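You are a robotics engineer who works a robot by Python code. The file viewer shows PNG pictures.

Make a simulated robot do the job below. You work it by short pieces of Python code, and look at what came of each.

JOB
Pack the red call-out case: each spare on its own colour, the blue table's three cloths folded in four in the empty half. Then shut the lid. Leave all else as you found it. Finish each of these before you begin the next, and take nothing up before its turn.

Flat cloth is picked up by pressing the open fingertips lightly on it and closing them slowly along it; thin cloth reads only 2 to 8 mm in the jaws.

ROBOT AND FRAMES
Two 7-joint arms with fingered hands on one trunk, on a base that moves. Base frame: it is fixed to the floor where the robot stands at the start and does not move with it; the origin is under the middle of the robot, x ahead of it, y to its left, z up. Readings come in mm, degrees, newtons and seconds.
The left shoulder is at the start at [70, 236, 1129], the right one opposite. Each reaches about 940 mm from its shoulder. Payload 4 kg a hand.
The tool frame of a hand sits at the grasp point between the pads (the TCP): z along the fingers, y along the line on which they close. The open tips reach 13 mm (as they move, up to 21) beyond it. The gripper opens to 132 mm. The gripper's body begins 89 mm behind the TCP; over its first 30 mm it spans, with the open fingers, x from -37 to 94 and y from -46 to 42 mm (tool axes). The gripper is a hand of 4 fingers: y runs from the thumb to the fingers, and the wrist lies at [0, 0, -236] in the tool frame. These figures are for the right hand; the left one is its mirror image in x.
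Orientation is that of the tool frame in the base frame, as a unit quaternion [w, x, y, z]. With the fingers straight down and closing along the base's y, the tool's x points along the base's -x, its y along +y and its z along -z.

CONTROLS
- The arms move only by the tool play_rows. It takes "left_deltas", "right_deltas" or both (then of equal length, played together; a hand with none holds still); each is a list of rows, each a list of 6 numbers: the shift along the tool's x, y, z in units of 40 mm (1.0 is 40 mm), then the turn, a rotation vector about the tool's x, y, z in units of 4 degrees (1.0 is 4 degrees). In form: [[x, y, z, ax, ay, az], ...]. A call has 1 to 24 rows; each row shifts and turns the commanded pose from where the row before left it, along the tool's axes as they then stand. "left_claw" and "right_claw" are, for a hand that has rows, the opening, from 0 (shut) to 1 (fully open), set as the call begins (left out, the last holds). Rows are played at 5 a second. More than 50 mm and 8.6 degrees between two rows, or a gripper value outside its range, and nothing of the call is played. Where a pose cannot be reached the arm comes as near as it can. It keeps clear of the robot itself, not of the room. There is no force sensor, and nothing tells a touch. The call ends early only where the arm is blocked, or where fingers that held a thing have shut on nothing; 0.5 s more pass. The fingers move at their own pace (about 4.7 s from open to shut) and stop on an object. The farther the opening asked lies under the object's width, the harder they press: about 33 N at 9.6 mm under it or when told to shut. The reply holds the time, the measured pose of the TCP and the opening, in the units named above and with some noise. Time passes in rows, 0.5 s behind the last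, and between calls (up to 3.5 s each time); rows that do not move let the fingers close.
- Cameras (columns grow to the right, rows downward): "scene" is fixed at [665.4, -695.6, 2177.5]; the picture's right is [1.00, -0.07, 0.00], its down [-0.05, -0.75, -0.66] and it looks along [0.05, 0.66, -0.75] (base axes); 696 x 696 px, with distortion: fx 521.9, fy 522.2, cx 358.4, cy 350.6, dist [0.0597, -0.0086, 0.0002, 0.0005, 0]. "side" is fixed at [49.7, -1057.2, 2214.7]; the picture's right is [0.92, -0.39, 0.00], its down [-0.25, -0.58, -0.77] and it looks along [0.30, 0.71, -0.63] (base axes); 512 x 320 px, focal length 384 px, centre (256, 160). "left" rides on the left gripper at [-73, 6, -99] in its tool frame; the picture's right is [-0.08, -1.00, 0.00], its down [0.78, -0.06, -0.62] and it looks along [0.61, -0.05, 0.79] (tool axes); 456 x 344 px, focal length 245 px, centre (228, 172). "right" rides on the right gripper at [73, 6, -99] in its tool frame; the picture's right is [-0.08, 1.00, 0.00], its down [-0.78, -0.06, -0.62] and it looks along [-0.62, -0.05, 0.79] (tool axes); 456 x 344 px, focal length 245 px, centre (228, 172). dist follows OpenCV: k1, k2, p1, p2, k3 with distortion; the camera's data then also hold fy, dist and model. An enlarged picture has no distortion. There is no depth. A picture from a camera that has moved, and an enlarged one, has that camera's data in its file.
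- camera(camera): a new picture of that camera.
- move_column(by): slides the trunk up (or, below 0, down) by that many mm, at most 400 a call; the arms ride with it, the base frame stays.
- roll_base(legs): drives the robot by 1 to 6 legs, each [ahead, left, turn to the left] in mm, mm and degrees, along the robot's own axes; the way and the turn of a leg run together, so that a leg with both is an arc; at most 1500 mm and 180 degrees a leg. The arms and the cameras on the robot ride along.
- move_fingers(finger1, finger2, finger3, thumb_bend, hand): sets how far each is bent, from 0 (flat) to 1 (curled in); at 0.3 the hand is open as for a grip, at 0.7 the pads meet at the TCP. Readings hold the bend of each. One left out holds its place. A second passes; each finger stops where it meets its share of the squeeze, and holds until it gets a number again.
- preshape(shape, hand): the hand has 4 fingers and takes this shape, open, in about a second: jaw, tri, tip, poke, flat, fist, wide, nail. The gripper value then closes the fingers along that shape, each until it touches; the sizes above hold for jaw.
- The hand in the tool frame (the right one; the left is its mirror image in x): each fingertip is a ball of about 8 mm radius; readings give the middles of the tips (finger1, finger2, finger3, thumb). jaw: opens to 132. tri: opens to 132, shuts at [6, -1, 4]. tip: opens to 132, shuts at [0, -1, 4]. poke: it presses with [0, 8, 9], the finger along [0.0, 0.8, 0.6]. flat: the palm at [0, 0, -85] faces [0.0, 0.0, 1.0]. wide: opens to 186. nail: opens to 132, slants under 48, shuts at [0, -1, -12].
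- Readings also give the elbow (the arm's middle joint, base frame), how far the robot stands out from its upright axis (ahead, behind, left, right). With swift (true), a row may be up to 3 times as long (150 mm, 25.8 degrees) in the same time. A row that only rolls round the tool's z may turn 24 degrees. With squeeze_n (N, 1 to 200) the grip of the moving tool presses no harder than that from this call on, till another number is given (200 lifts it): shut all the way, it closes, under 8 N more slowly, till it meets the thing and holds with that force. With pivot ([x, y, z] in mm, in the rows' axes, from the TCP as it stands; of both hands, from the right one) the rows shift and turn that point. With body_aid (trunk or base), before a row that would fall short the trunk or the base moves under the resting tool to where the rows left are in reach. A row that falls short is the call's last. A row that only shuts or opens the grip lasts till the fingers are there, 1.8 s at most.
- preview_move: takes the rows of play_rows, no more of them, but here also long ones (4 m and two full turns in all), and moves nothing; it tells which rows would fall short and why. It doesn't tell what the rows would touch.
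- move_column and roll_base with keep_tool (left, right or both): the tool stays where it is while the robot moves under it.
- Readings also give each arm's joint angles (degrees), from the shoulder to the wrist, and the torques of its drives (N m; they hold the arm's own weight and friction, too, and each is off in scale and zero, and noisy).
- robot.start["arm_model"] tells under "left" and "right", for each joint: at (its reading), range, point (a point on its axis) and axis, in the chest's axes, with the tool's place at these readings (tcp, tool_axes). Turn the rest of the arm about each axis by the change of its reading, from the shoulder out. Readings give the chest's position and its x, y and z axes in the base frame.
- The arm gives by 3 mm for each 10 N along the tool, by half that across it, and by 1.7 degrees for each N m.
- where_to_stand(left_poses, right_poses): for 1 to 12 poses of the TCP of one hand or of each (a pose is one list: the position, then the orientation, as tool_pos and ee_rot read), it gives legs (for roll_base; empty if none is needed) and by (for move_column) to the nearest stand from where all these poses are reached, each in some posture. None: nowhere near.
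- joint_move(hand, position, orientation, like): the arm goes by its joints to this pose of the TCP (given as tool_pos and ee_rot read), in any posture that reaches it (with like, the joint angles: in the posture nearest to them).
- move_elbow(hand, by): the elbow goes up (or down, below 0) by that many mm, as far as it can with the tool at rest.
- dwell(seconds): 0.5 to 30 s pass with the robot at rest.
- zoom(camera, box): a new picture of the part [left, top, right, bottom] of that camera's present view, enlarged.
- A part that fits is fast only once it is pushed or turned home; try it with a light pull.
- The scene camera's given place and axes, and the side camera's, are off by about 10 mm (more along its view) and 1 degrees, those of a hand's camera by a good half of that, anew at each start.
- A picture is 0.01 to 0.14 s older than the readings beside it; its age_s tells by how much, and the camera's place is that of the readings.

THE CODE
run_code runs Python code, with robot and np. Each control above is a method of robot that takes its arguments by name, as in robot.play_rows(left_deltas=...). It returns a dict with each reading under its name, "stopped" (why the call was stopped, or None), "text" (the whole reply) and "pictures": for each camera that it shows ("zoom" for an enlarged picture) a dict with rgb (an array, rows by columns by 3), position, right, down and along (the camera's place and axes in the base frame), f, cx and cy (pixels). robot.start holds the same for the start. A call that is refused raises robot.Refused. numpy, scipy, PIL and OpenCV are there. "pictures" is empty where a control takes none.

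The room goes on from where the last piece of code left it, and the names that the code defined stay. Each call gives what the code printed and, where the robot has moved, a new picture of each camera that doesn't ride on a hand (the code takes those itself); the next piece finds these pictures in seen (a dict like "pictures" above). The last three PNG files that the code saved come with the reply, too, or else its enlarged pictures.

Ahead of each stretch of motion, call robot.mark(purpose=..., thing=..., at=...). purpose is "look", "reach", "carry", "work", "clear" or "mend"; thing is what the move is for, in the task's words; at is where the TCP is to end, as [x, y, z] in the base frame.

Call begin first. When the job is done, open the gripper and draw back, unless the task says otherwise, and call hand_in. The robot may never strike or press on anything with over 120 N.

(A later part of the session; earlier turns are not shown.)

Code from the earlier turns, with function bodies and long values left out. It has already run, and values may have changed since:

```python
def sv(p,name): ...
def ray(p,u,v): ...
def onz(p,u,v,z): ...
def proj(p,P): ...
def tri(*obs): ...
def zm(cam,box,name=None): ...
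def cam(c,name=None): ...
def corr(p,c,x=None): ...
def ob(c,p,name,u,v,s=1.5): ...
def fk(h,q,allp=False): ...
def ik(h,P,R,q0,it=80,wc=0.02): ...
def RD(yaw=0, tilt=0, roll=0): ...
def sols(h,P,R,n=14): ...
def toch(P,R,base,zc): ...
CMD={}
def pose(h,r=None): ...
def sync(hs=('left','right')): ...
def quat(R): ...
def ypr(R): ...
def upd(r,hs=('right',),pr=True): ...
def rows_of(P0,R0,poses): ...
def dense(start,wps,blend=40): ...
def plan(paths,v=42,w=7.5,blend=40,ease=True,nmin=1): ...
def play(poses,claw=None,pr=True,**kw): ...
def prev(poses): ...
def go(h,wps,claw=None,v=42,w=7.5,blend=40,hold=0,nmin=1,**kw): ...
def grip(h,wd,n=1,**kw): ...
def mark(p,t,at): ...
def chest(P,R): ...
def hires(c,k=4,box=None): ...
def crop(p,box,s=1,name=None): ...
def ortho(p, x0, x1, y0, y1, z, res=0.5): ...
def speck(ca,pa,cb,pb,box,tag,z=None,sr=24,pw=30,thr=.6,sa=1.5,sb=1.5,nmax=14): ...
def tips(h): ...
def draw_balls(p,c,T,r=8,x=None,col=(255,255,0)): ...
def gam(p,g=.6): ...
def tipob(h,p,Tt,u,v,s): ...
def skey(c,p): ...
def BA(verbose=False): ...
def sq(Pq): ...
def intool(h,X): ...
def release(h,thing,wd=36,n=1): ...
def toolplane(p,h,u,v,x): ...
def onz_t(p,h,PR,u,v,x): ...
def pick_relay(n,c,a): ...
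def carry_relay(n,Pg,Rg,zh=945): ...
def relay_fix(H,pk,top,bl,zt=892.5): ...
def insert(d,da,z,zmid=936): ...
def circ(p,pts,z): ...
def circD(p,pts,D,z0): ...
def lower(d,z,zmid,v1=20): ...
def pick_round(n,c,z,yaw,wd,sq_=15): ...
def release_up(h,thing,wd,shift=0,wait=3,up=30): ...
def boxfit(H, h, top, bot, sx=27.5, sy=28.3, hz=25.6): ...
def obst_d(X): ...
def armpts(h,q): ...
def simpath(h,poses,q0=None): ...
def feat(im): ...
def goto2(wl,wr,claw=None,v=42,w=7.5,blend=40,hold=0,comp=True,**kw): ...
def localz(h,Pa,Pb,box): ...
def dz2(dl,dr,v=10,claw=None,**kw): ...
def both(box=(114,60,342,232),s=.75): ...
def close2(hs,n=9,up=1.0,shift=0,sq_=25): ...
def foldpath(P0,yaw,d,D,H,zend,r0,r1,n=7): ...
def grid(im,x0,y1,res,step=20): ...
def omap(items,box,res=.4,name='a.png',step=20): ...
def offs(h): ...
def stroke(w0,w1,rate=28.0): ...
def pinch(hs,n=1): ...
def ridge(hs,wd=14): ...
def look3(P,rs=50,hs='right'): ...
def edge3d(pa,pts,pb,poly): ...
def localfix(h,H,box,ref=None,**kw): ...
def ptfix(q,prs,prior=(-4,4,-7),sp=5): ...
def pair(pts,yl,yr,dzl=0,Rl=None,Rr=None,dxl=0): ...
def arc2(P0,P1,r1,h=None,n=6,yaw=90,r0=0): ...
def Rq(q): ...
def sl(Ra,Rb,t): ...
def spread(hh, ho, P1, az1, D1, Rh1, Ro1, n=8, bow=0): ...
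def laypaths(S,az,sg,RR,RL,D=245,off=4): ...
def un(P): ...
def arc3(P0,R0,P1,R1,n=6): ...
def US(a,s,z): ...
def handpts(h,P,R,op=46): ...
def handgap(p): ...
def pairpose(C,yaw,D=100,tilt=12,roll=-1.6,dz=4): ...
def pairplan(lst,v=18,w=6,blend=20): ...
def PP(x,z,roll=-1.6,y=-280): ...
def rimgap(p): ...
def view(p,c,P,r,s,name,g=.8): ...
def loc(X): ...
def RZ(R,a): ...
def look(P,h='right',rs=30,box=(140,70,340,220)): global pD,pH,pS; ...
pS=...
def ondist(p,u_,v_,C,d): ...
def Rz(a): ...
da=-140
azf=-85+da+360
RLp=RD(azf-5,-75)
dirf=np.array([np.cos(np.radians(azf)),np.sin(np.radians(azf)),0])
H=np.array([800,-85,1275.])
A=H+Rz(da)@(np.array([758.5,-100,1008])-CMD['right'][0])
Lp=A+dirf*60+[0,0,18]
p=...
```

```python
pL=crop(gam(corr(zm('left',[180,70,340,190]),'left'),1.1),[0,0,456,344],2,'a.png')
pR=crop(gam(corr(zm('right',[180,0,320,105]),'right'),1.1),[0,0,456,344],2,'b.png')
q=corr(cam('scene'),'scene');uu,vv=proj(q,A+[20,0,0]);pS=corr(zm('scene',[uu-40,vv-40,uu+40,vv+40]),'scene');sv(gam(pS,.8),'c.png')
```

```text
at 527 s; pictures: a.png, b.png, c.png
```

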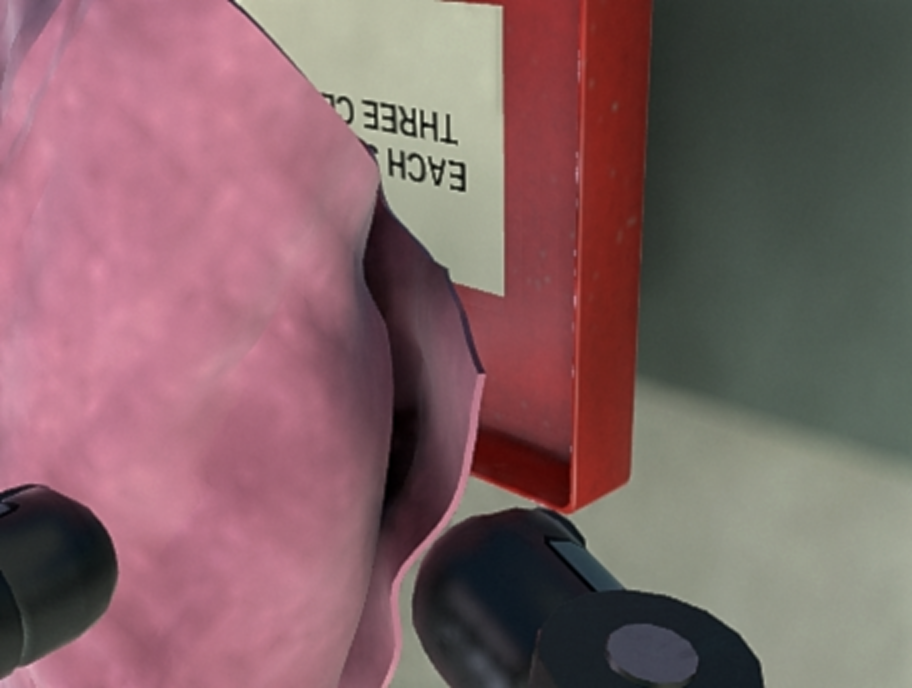

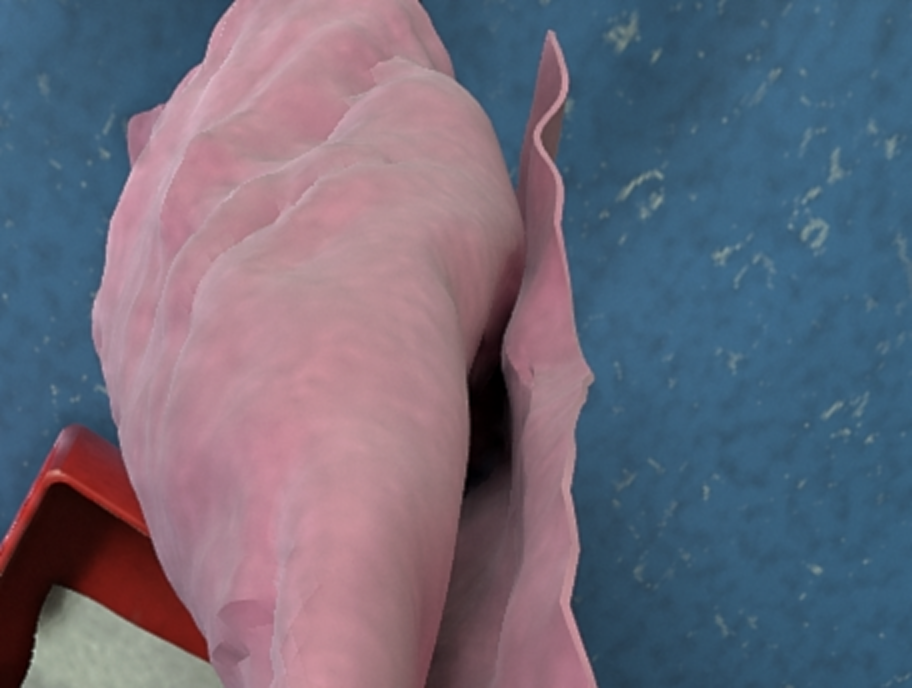

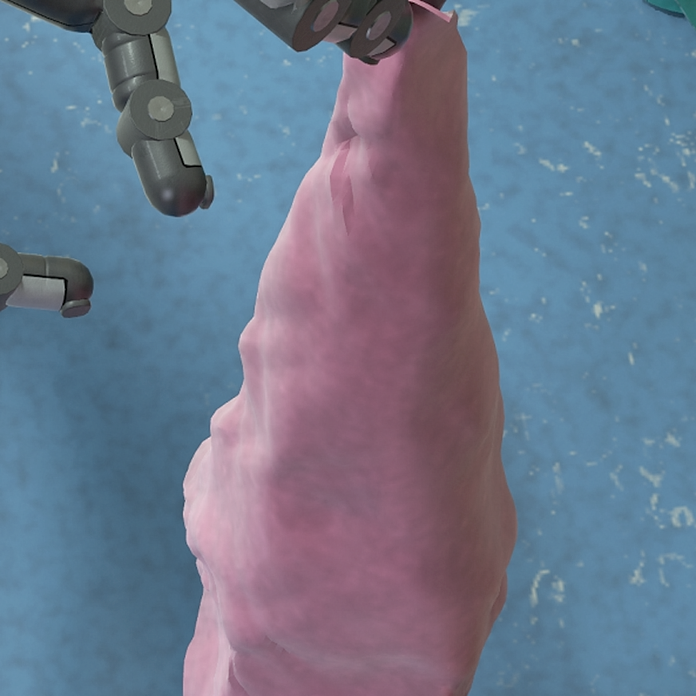

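```python
print(tri((pL,484,374),(pR,551,32)))
edge3d(pL,[(477,430),(468,480),(440,530),(395,590),(395,660)],pR,[(551,32),(566,80),(538,140),(560,185),(560,225),(575,320),(590,378)])
print('lower');edge3d(pL,[(465,315),(446,268)],pR,[(551,32),(535,95),(520,185),(515,260)])
for uv,z in (((490,130),1005),((520,230),1005),((455,80),1005),((490,130),1030),((520,230),1030),((455,80),1030)): print(uv,onz(pR,*uv,z))
print(tri((pL,392,380),(pR,505,170)))
```

```text
(array([ 804.1,  -23.4, 1015.9]), [3.0, 3.0])
(477, 430) [ 809.2  -27.3 1025.7] [2.8, 2.8]
(468, 480) [ 808.1  -27.  1033. ] [3.0, 3.0]
(440, 530) [ 806.4  -28.1 1041.2] [1.8, 1.8]
(395, 590) [ 799.5  -27.  1049.4] [0.0, 0.0]
(395, 660) [ 802.4  -29.  1062.3] [0.7, 0.7]
lower
(465, 315) [ 803.8  -25.  1008.4] [0.9, 0.9]
(446, 268) [ 805.7  -29.9 1003.3] [0.0, 0.0]
(490, 130) [ 804.4  -44.8 1005. ]
(520, 230) [ 820.5  -54.7 1005. ]
(455, 80) [ 793.6  -42.3 1005. ]
(490, 130) [ 801.1  -43.8 1030. ]
(520, 230) [ 816.  -53. 1030.]
(455, 80) [ 791.   -41.5 1030. ]
(array([ 810.1,  -45.6, 1023.1]), [2.5, 2.5])
at 527 s; pictures: none, as the robot has not moved
```

```python
pL1=pL
RLp=RD(97,-78)
p=plan({'left':[(np.array([780,16,1023.]),sl(CMD['left'][1],RLp,.6)),(np.array([806,6,1022.]),RLp)]},v=20,w=7,blend=15)
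if prev(p).startswith('every'):
    play(p,{'left':26});print(tips('left'))
    pL=crop(gam(corr(zm('left',[140,60,340,210]),'left'),1.1),[0,0,456,344],2,'a.png')
    pR=crop(gam(corr(zm('right',[180,0,320,105]),'right'),1.1),[0,0,456,344],2,'b.png')
else: print(prev(p))
```

```text
left [ 807.     6.2 1020.2] ypr [ 98.6 -78.4  -1.6] w 25.7 q [73, 67, -112, 94, 5, 51, -31] t 528.9
  off by left [ 1.   0.2 -1.8]
[[ 703.5   10.3 1000.6]
 [ 786.5   -0.8 1019.4]
 [ 704.7    1.2 1045.3]
 [ 828.9    6.4 1019.5]]
at 529 s; pictures: scene, side, a.png, b.png
```

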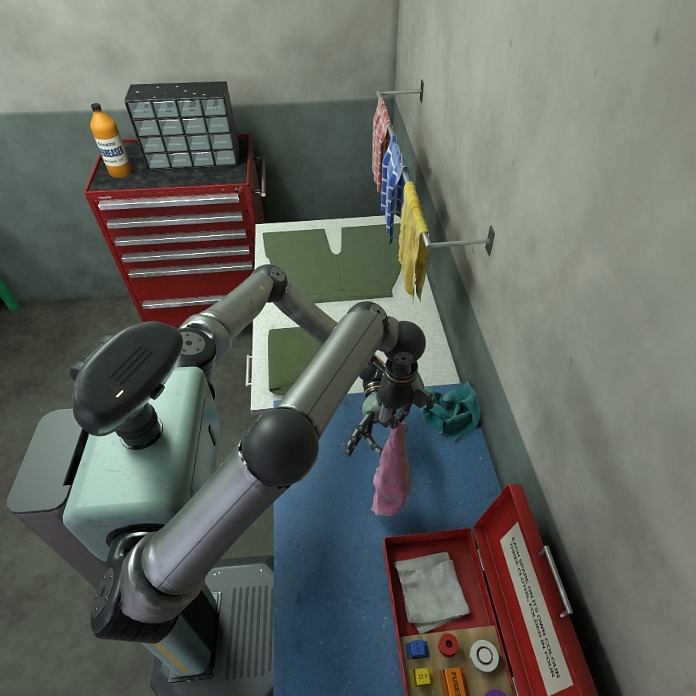

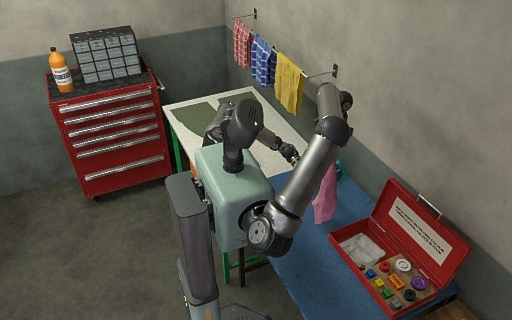

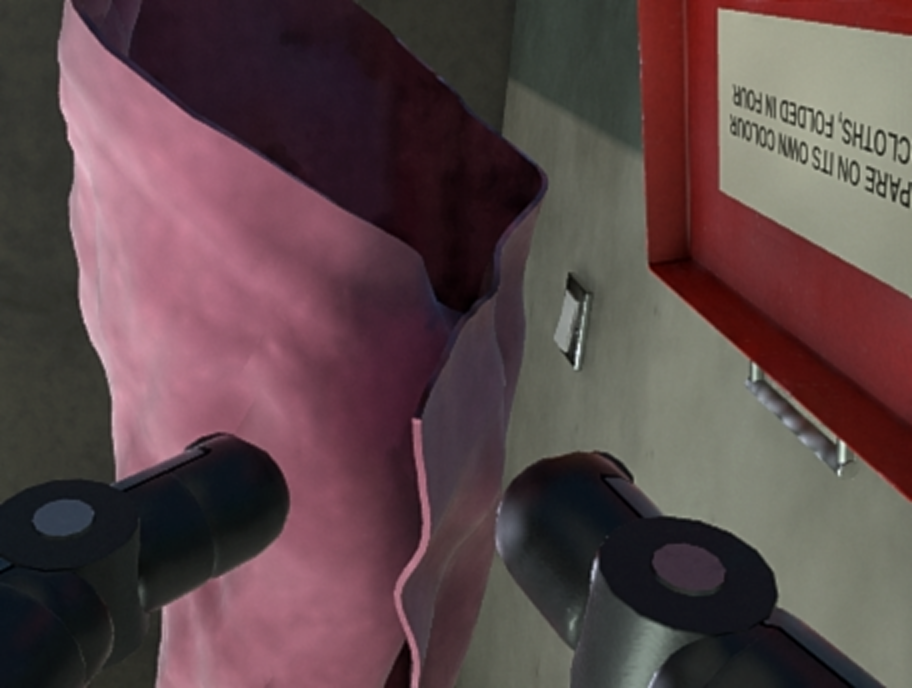

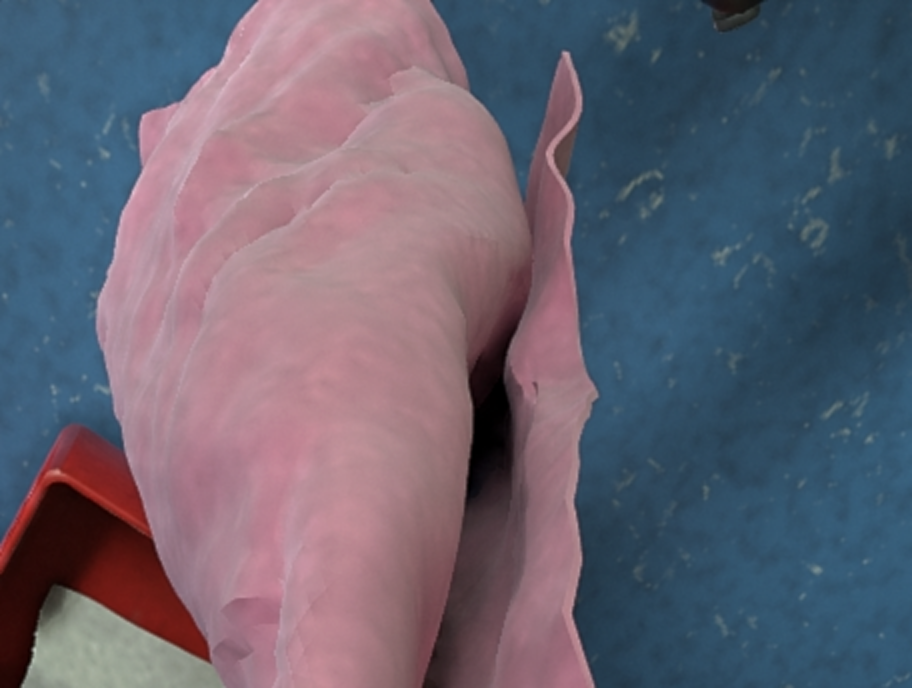

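```python
print('LR',tri((pL,416,420),(pR,566,52)));print('LL',tri((pL,416,420),(pL1,484,374)))
P,R=pose('left');print('thumb nail approx',tips('left')[3]+R[:,2]*8+R[:,1]*-3,onz(pR,738,22,1014))
print('body edge');print(tri((pL,415,255),(pR,500,130)),tri((pL,455,318),(pR,530,245)))
edge3d(pL,[(440,370),(465,320),(495,285)],pL1,[(484,374),(465,315),(446,268),(420,245),(385,200)])
edge3d(pL,[(300,180),(415,255)],pL1,[(235,0),(310,85),(378,170),(365,260)])
edge3d(pL,[(422,480),(425,540),(398,595)],pL1,[(484,374),(477,430),(468,480),(440,530),(395,590),(395,660)])
```

```text
LR (array([ 809.9,  -25.6, 1017.4]), [3.6, 3.6])
LL (array([ 813.9,  -27.5, 1018.8]), [0.2, 0.2])
thumb nail approx [ 832.9   -1.  1017.8] [ 829.7   -4.3 1014. ]
body edge
(array([810.7, -43.2, 997.6]), [3.6, 3.6]) (array([ 823.3,  -54.9, 1011.2]), [0.5, 0.5])
(440, 370) [ 818.3  -35.4 1013.9] [0.0, 0.0]
(465, 320) [ 823.4  -44.9 1008.7] [0.0, 0.0]
(495, 285) [ 830.9  -58.9 1006.5] [0.0, 0.0]
(300, 180) [796.4 -40.8 987.5] [0.0, 0.0]
(415, 255) [ 816.4  -56.3 1001.3] [0.0, 0.0]
(422, 480) [ 815.9  -29.3 1029.6] [0.0, 0.0]
(425, 540) [ 818.1  -34.  1042.5] [0.0, 0.0]
(398, 595) [ 815.4  -40.6 1056.8] [0.0, 0.0]
at 529 s; pictures: none, as the robot has not moved
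```

```python
go('left',[(np.array([811,-12,1025.]),RLp),(np.array([820.5,-33,1025.5]),RLp)],claw=18,v=9,blend=8);print(tips('left'))
pL=crop(gam(corr(zm('left',[140,60,340,210]),'left'),1.1),[0,0,456,344],2,'a.png')
pR=crop(gam(corr(zm('right',[200,0,320,90]),'right'),1.1),[0,0,456,344],2,'b.png')
```

```text
left [ 821.1  -32.8 1023.2] ypr [ 98.9 -78.4  -1.9] w 17.4 q [72, 63, -110, 95, 5, 47, -30] t 530.7
  off by left [ 0.6  0.2 -2.3]
[[ 721.6  -30.8 1003. ]
 [ 804.1  -39.4 1021.5]
 [ 722.2  -40.7 1048.1]
 [ 840.4  -34.4 1022.7]]
at 531 s; pictures: scene, side, a.png, b.png
```

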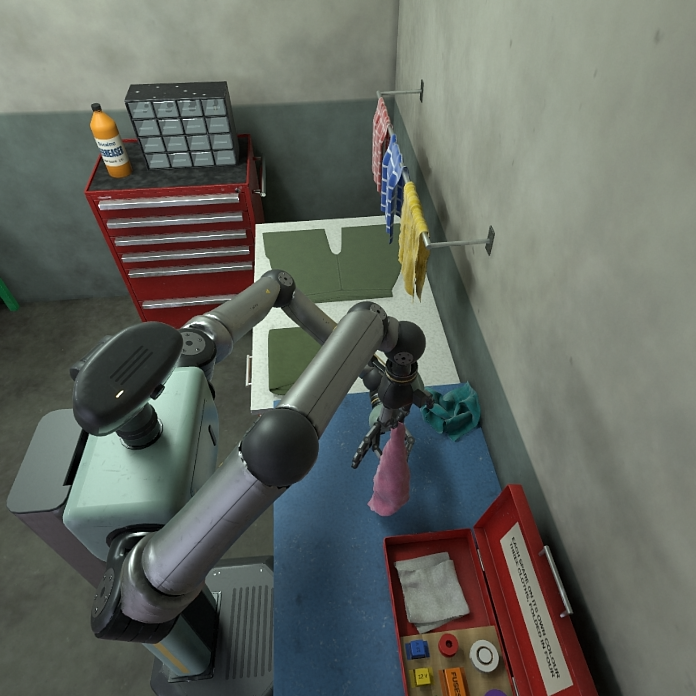

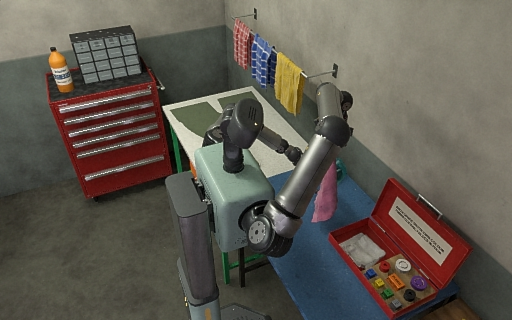

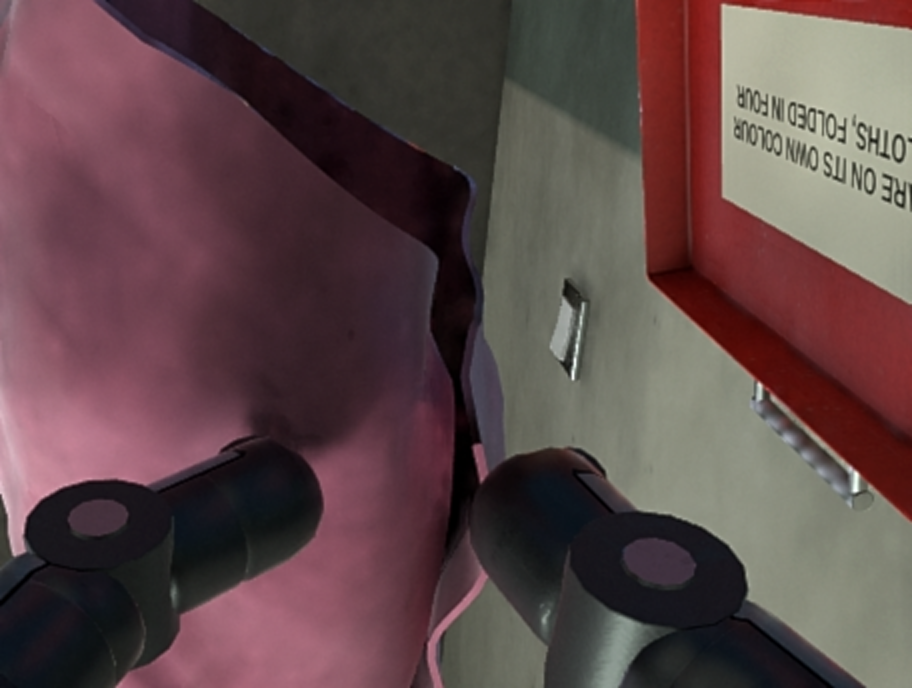

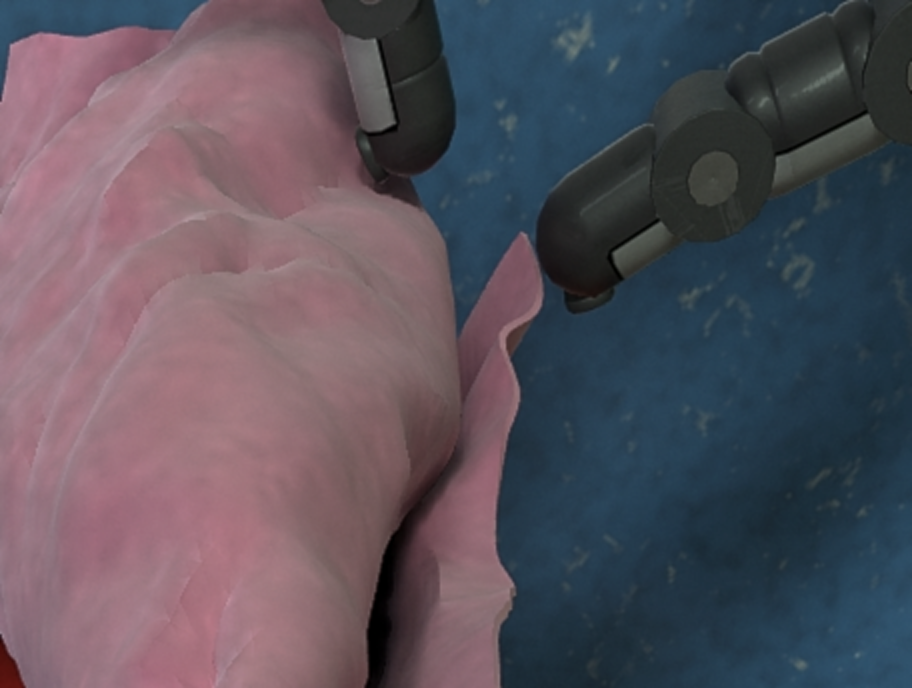

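```python
pL=crop(gam(corr(zm('left',[140,60,340,210]),'left'),1.1),[0,0,456,344],2,'a.png')
pR=crop(gam(corr(zm('right',[200,0,320,90]),'right'),.8),[0,0,456,344],2,'b.png')
for t in tips('left')[[1,3]]: print(proj(pR,t))
```

```text
[446.8 131.5]
[635.9 254.2]
at 531 s; pictures: a.png, b.png
```

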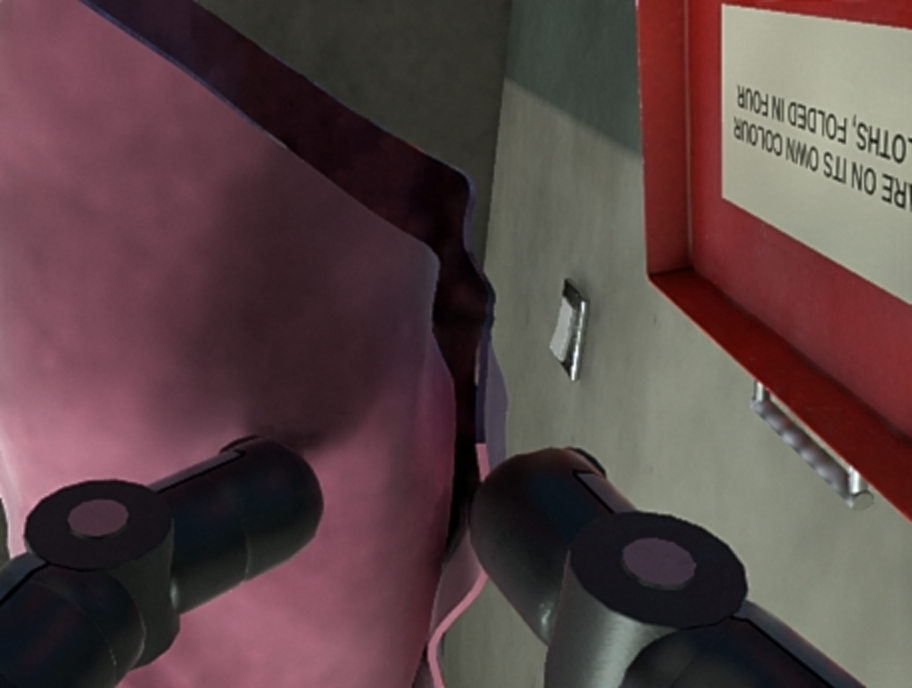

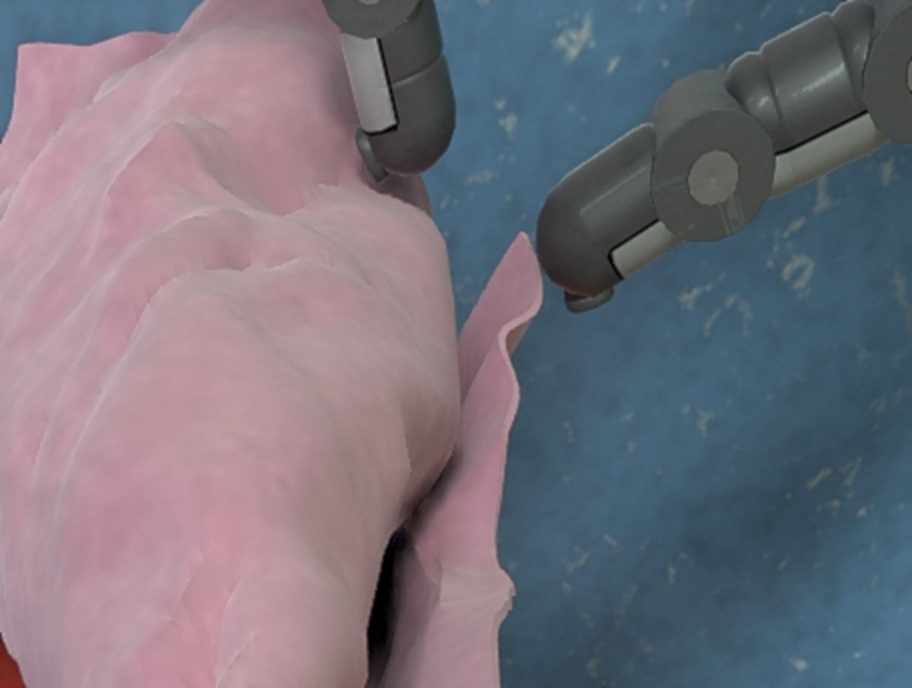

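```python
mark('mend','pink cloth corner',[818,-15,1025])
go('left',[(np.array([818,-14,1025.5]),RLp)],v=3,hold=2);print(tips('left'))
pL=crop(gam(corr(zm('left',[140,60,340,210]),'left'),1.1),[0,0,456,344],2,'a.png')
pR=crop(gam(corr(zm('right',[200,0,320,90]),'right'),.8),[0,0,456,344],2,'b.png')
for t in tips('left')[[1,3]]: print(proj(pR,t))
```

```text
left [ 818.7  -13.5 1022.9] ypr [ 98.9 -78.4  -1.9] w 17.4 q [72, 64, -110, 94, 4, 49, -30] t 533.3
  off by left [ 0.7  0.5 -2.6]
[[ 714.4  -10.4 1002.7]
 [ 801.7  -20.1 1021.2]
 [ 717.2  -18.7 1047.9]
 [ 838.   -15.1 1022.4]]
[515.1   0.6]
[708.8 131.7]
at 534 s; pictures: scene, side, a.png, b.png
```

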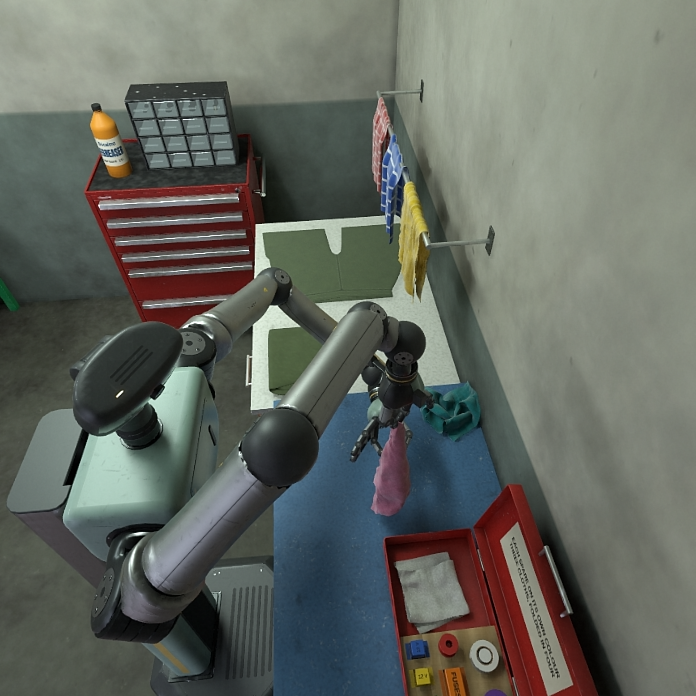

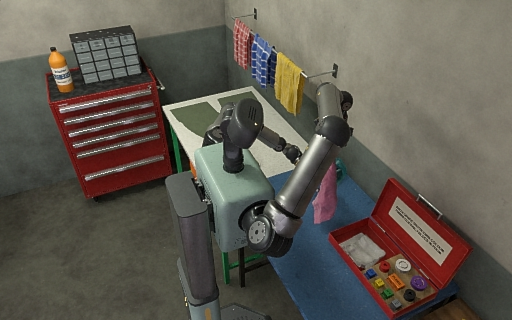

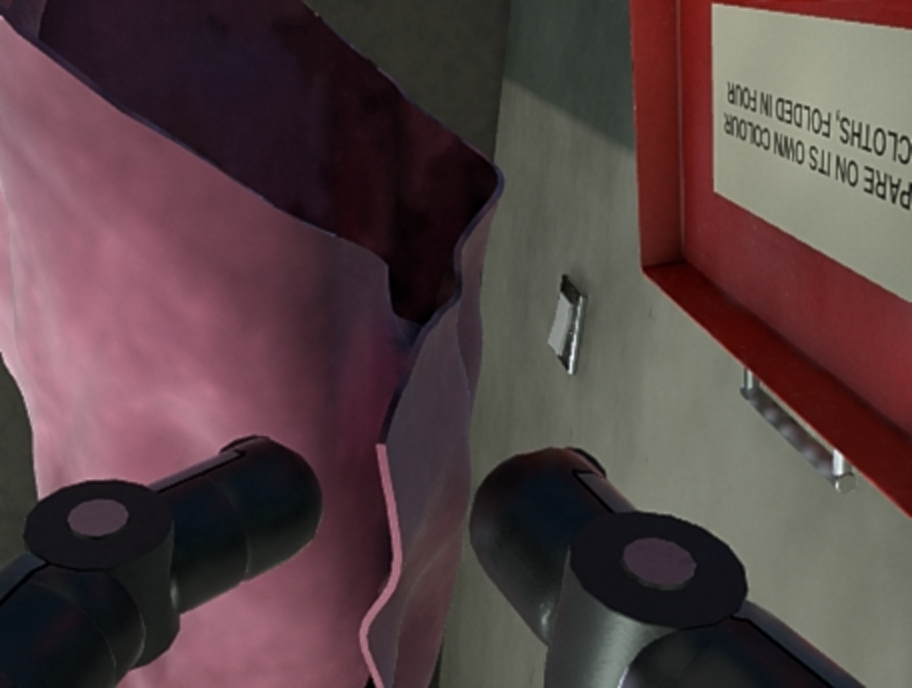

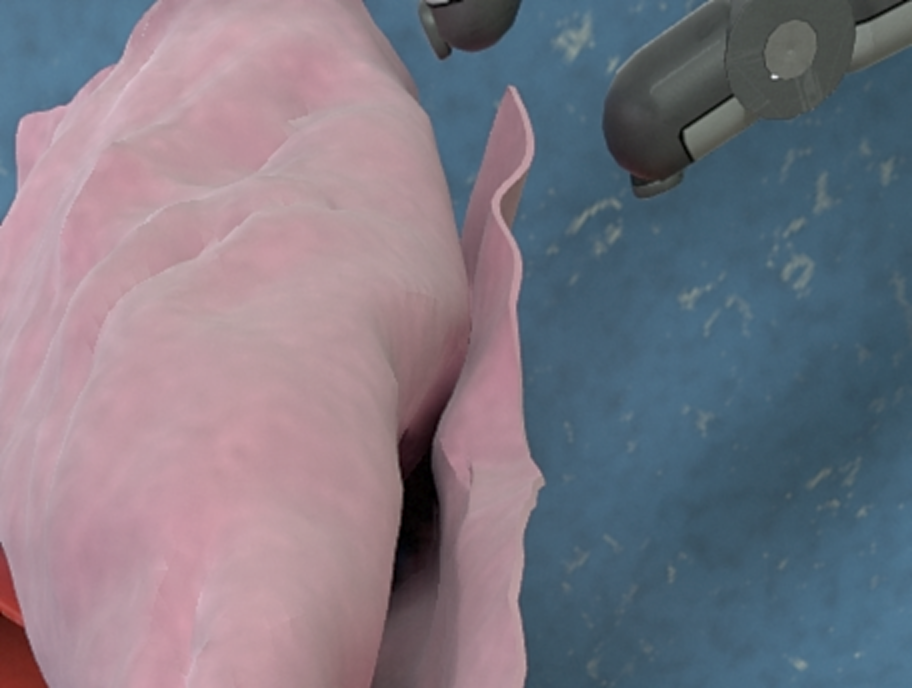

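```python
L0=CMD['left'][0].copy()
play({'left':[(L0+d,RLp) for d in ([2,-4,0],[4,-8,0],[5.5,-10.5,0],[8,-12.5,0],[11,-14.5,0],[13,-16,0],[13,-16,0])]});print(tips('left'))
pL=crop(gam(corr(zm('left',[140,60,340,210]),'left'),1.1),[0,0,456,344],2,'a.png')
pR=crop(gam(corr(zm('right',[200,0,320,90]),'right'),.8),[0,0,456,344],2,'b.png')
```

```text
left [ 830.8  -30.  1024.1] ypr [ 99.2 -78.5  -2.2] w 17.4 q [72, 62, -109, 93, 4, 48, -29] t 535.6
[[ 726.5  -27.  1004. ]
 [ 813.8  -36.6 1022.4]
 [ 729.4  -35.3 1049.2]
 [ 850.1  -31.5 1023.6]]
at 536 s; pictures: scene, side, a.png, b.png
```

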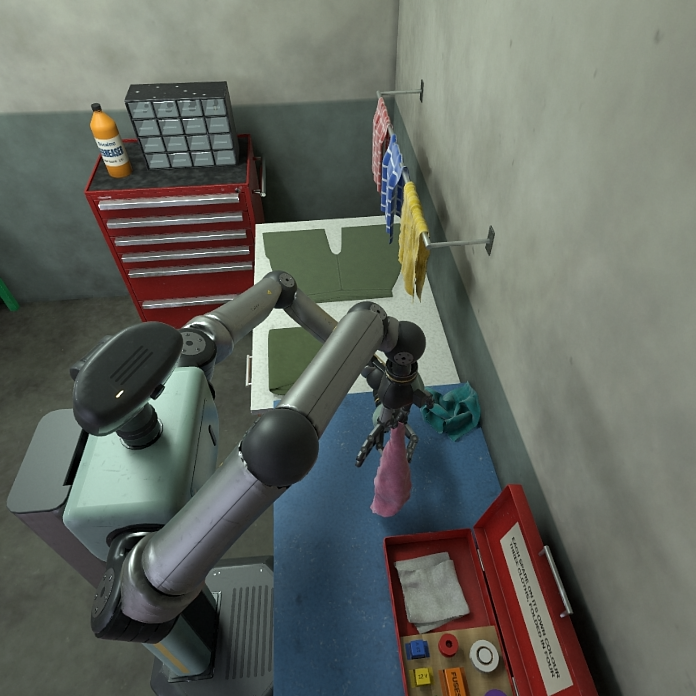

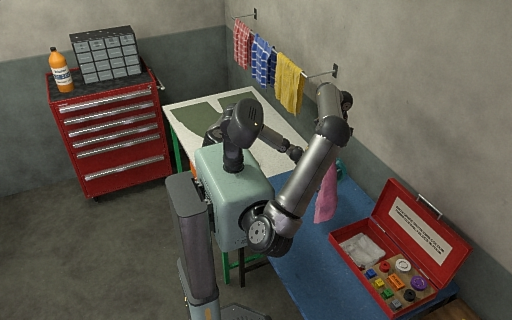

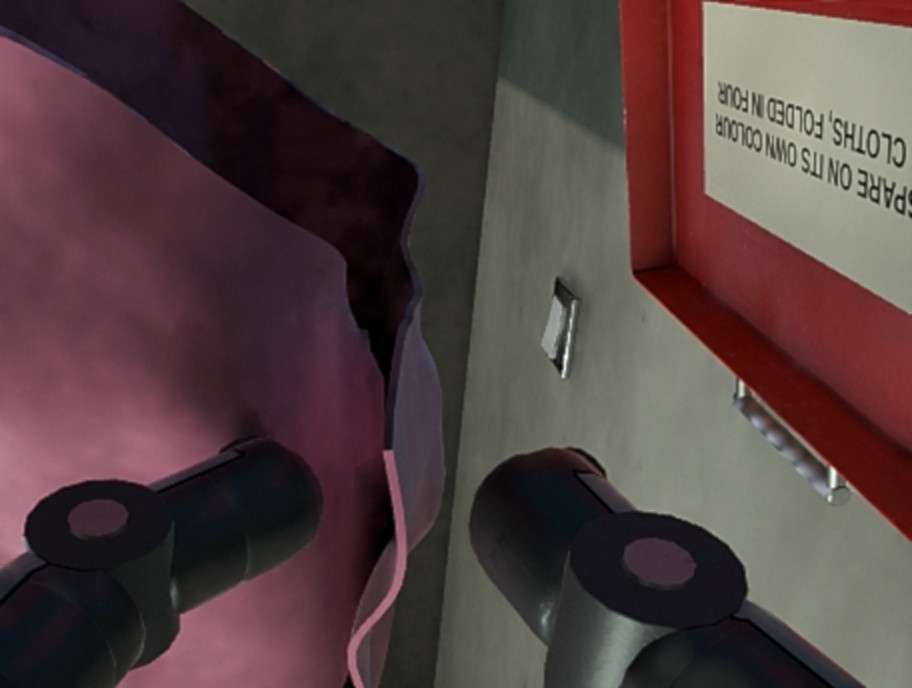

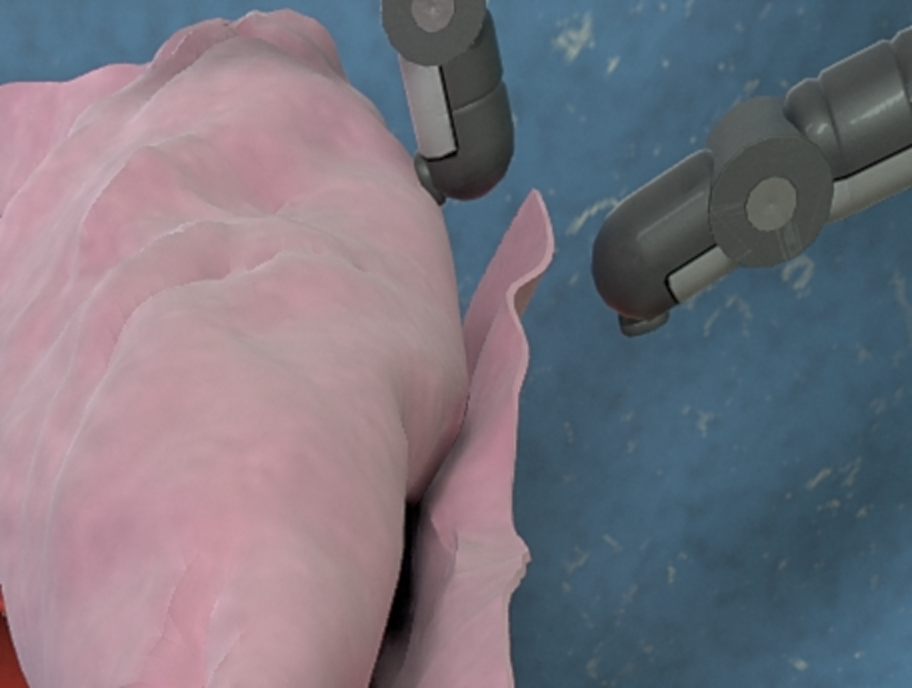

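```python
L0=CMD['left'][0].copy()
play({'left':[(L0+d,RLp) for d in ([0,0,4],[.5,.5,8],[1,1,11],[1.5,1,11],[2,1,8],[2.5,1,5],[3,.5,2],[3,0,-1],[3,0,-1])]});print(tips('left'))
pL=crop(gam(corr(zm('left',[140,60,340,210]),'left'),1.1),[0,0,456,344],2,'a.png')
pR=crop(gam(corr(zm('right',[200,0,320,90]),'right'),.8),[0,0,456,344],2,'b.png')
```

```text
left [ 833.6  -29.8 1022.5] ypr [ 98.9 -78.4  -1.9] w 17.4 q [72, 61, -108, 92, 4, 48, -29] t 537.9
  off by left [-0.4  0.2 -2. ]
[[ 729.3  -26.9 1002.3]
 [ 816.6  -36.4 1020.8]
 [ 732.1  -35.2 1047.5]
 [ 852.9  -31.3 1022. ]]
at 538 s; pictures: scene, side, a.png, b.png
```

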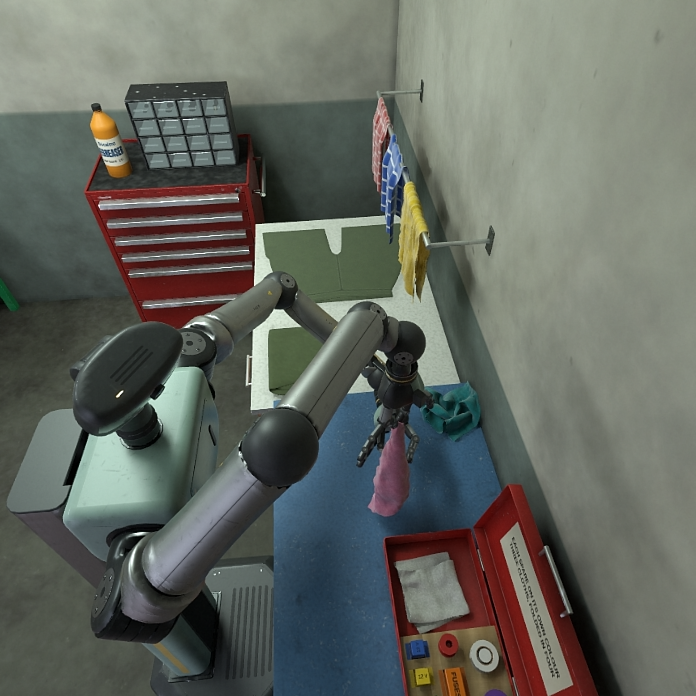

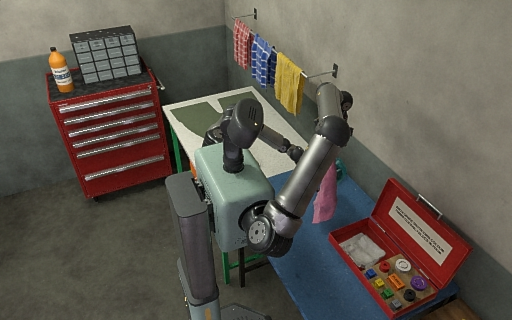

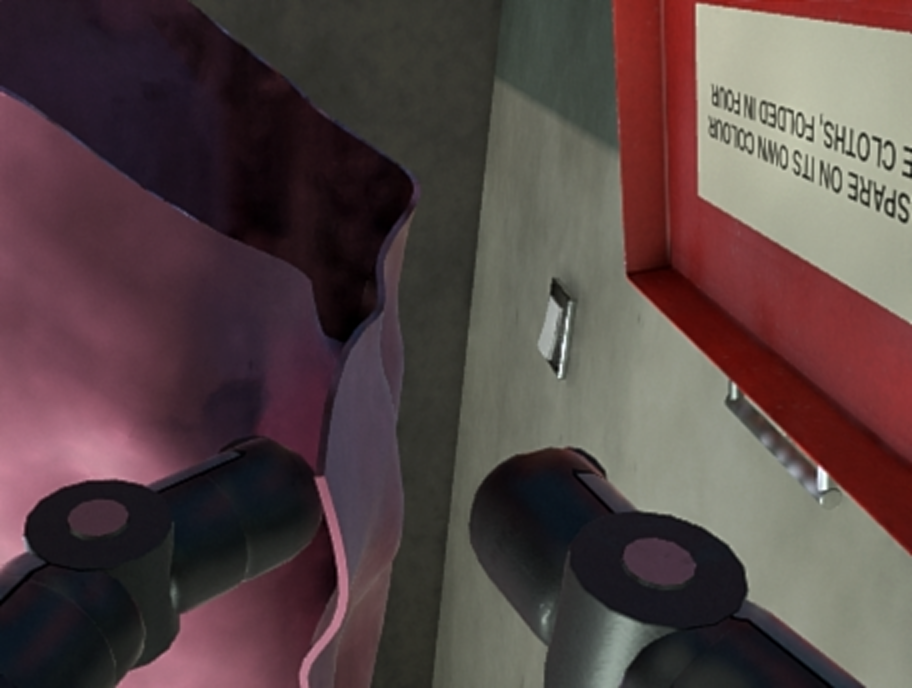

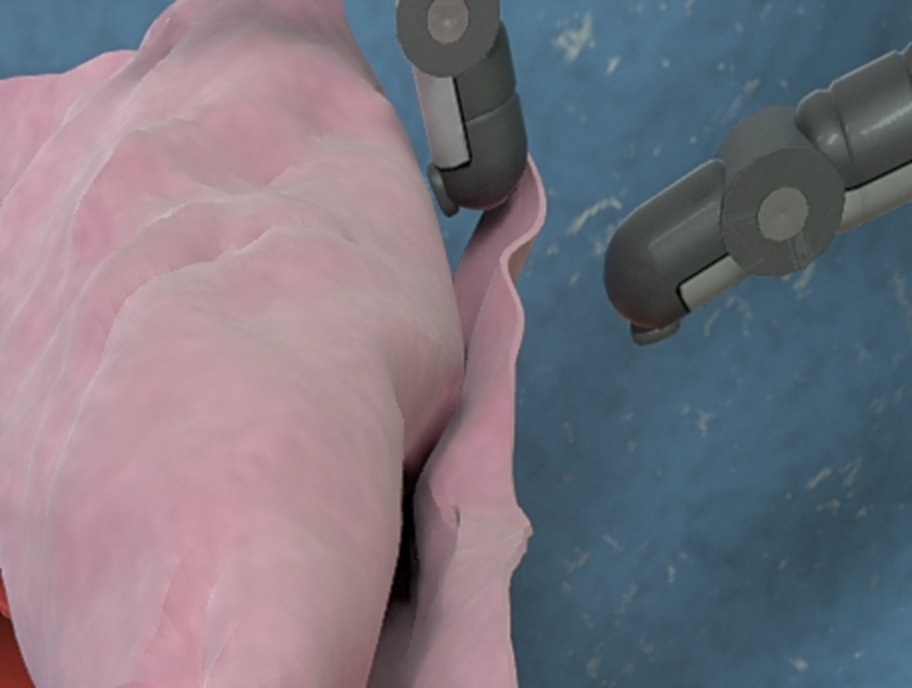

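```python
L0=CMD['left'][0].copy();R0=CMD['right'][0].copy()
zs=[1,4,7,10,12,12,9,6,3,0,-2,-2]
play({'left':[(L0+[0,0,z],RLp) for z in zs],'right':[(R0,RD(-50+min(30,3.5*(i+1)),0)) for i in range(len(zs))]});print(tips('left'))
pL=crop(gam(corr(zm('left',[140,60,340,210]),'left'),1.1),[0,0,456,344],2,'a.png')
q=corr(cam('right'),'right');uu,vv=proj(q,tips('left')[1]);print(uu,vv);vv=max(vv,30)
pR=crop(gam(corr(zm('right',[uu-60,vv-30,uu+60,vv+60]),'right'),.8),[0,0,456,344],2,'b.png')
```

```text
left [ 834.   -29.4 1021.4] ypr [ 98.9 -78.4  -1.9] w 17.4 q [71, 61, -108, 92, 4, 48, -30] t 540.8
right [ 800.3  -85.  1275.3] ypr [-20.   -0.2   0.2] w 0.0 q [142, -11, -122, 75, -61, 59, 107] t 540.8
[[ 729.7  -26.3 1001.2]
 [ 817.   -36.  1019.7]
 [ 732.5  -34.6 1046.4]
 [ 853.3  -31.  1020.9]]
274.5173521812773 44.160168058929
at 541 s; pictures: scene, side, a.png, b.png
```

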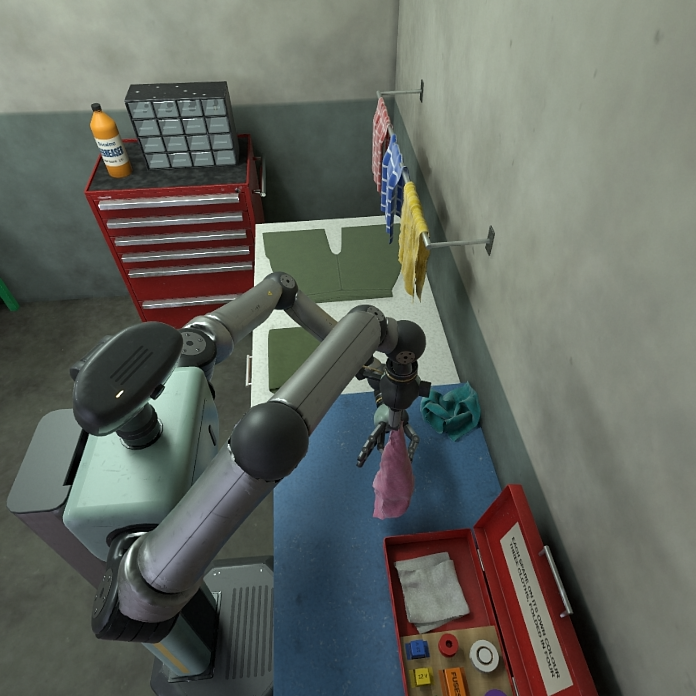

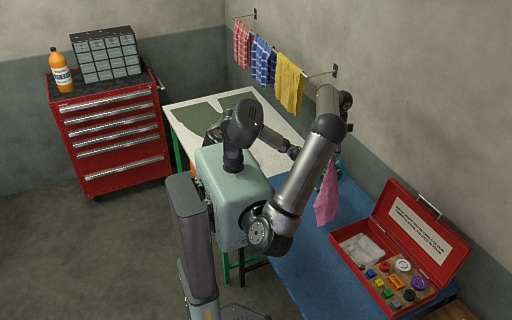

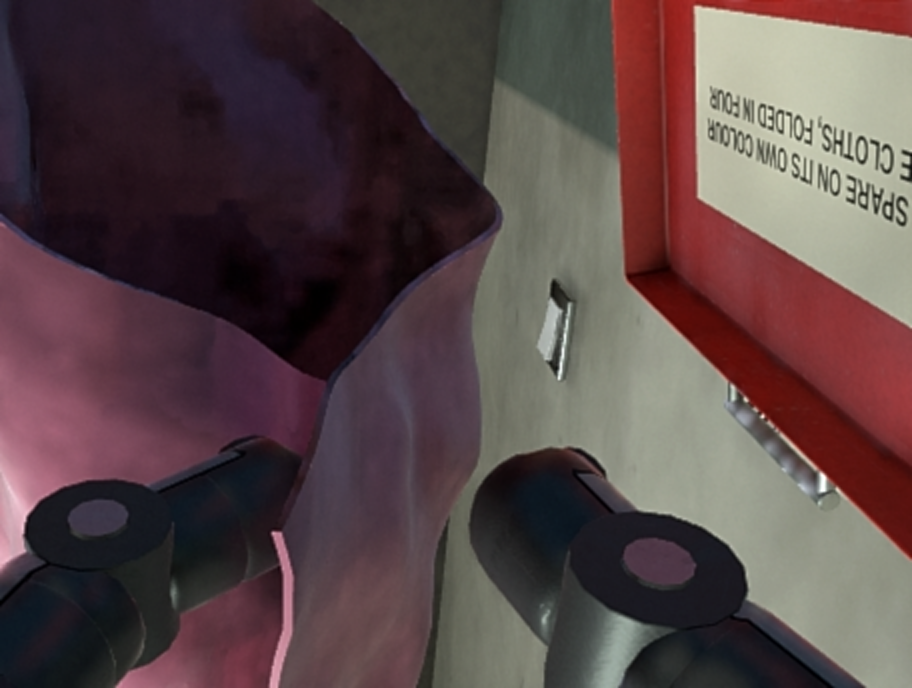

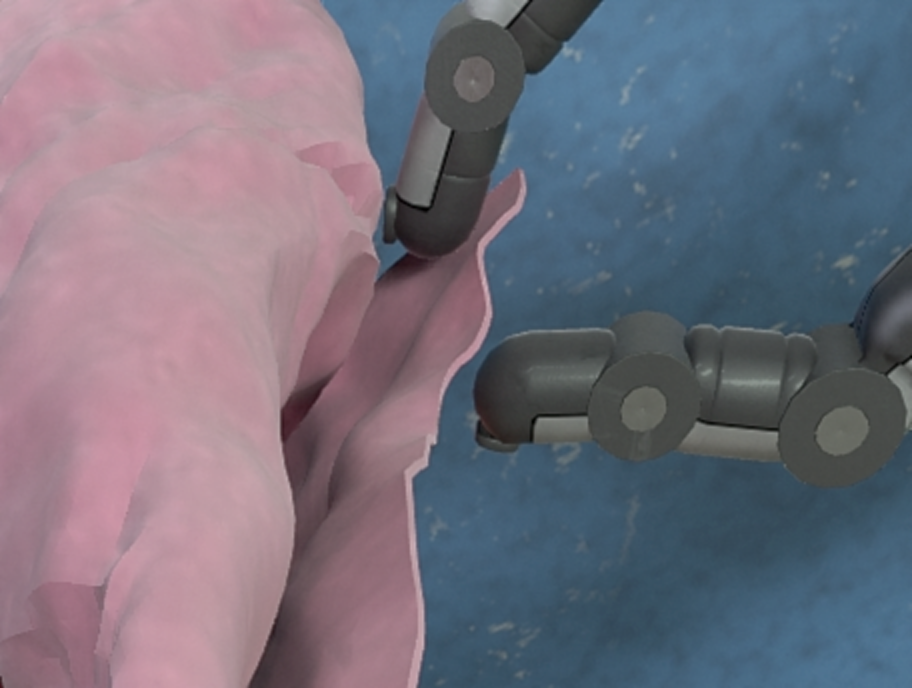

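```python
mark('reach','pink cloth corner',[826,-31,1022])
L0=CMD['left'][0].copy()
play({'left':[(L0+[-x,-x*.14,0],RLp) for x in (2,4,6,8,8,8,8,8)]},{'left':0},squeeze_n=12);print(tips('left'))
pL=crop(gam(corr(zm('left',[140,60,340,210]),'left'),1.1),[0,0,456,344],2,'a.png')
pR=crop(gam(corr(zm('right',[uu-60,vv-30,uu+60,vv+60]),'right'),.8),[0,0,456,344],2,'b.png')
```

```text
left [ 826.1  -30.8 1021.6] ypr [ 98.9 -78.4  -1.9] w 0.0 q [71, 62, -108, 93, 4, 48, -30] t 542.8
[[ 738.3  -35.8 1000.6]
 [ 817.6  -38.9 1020.5]
 [ 737.3  -44.  1045.4]
 [ 834.3  -35.3 1020.8]]
at 543 s; pictures: scene, side, a.png, b.png
```

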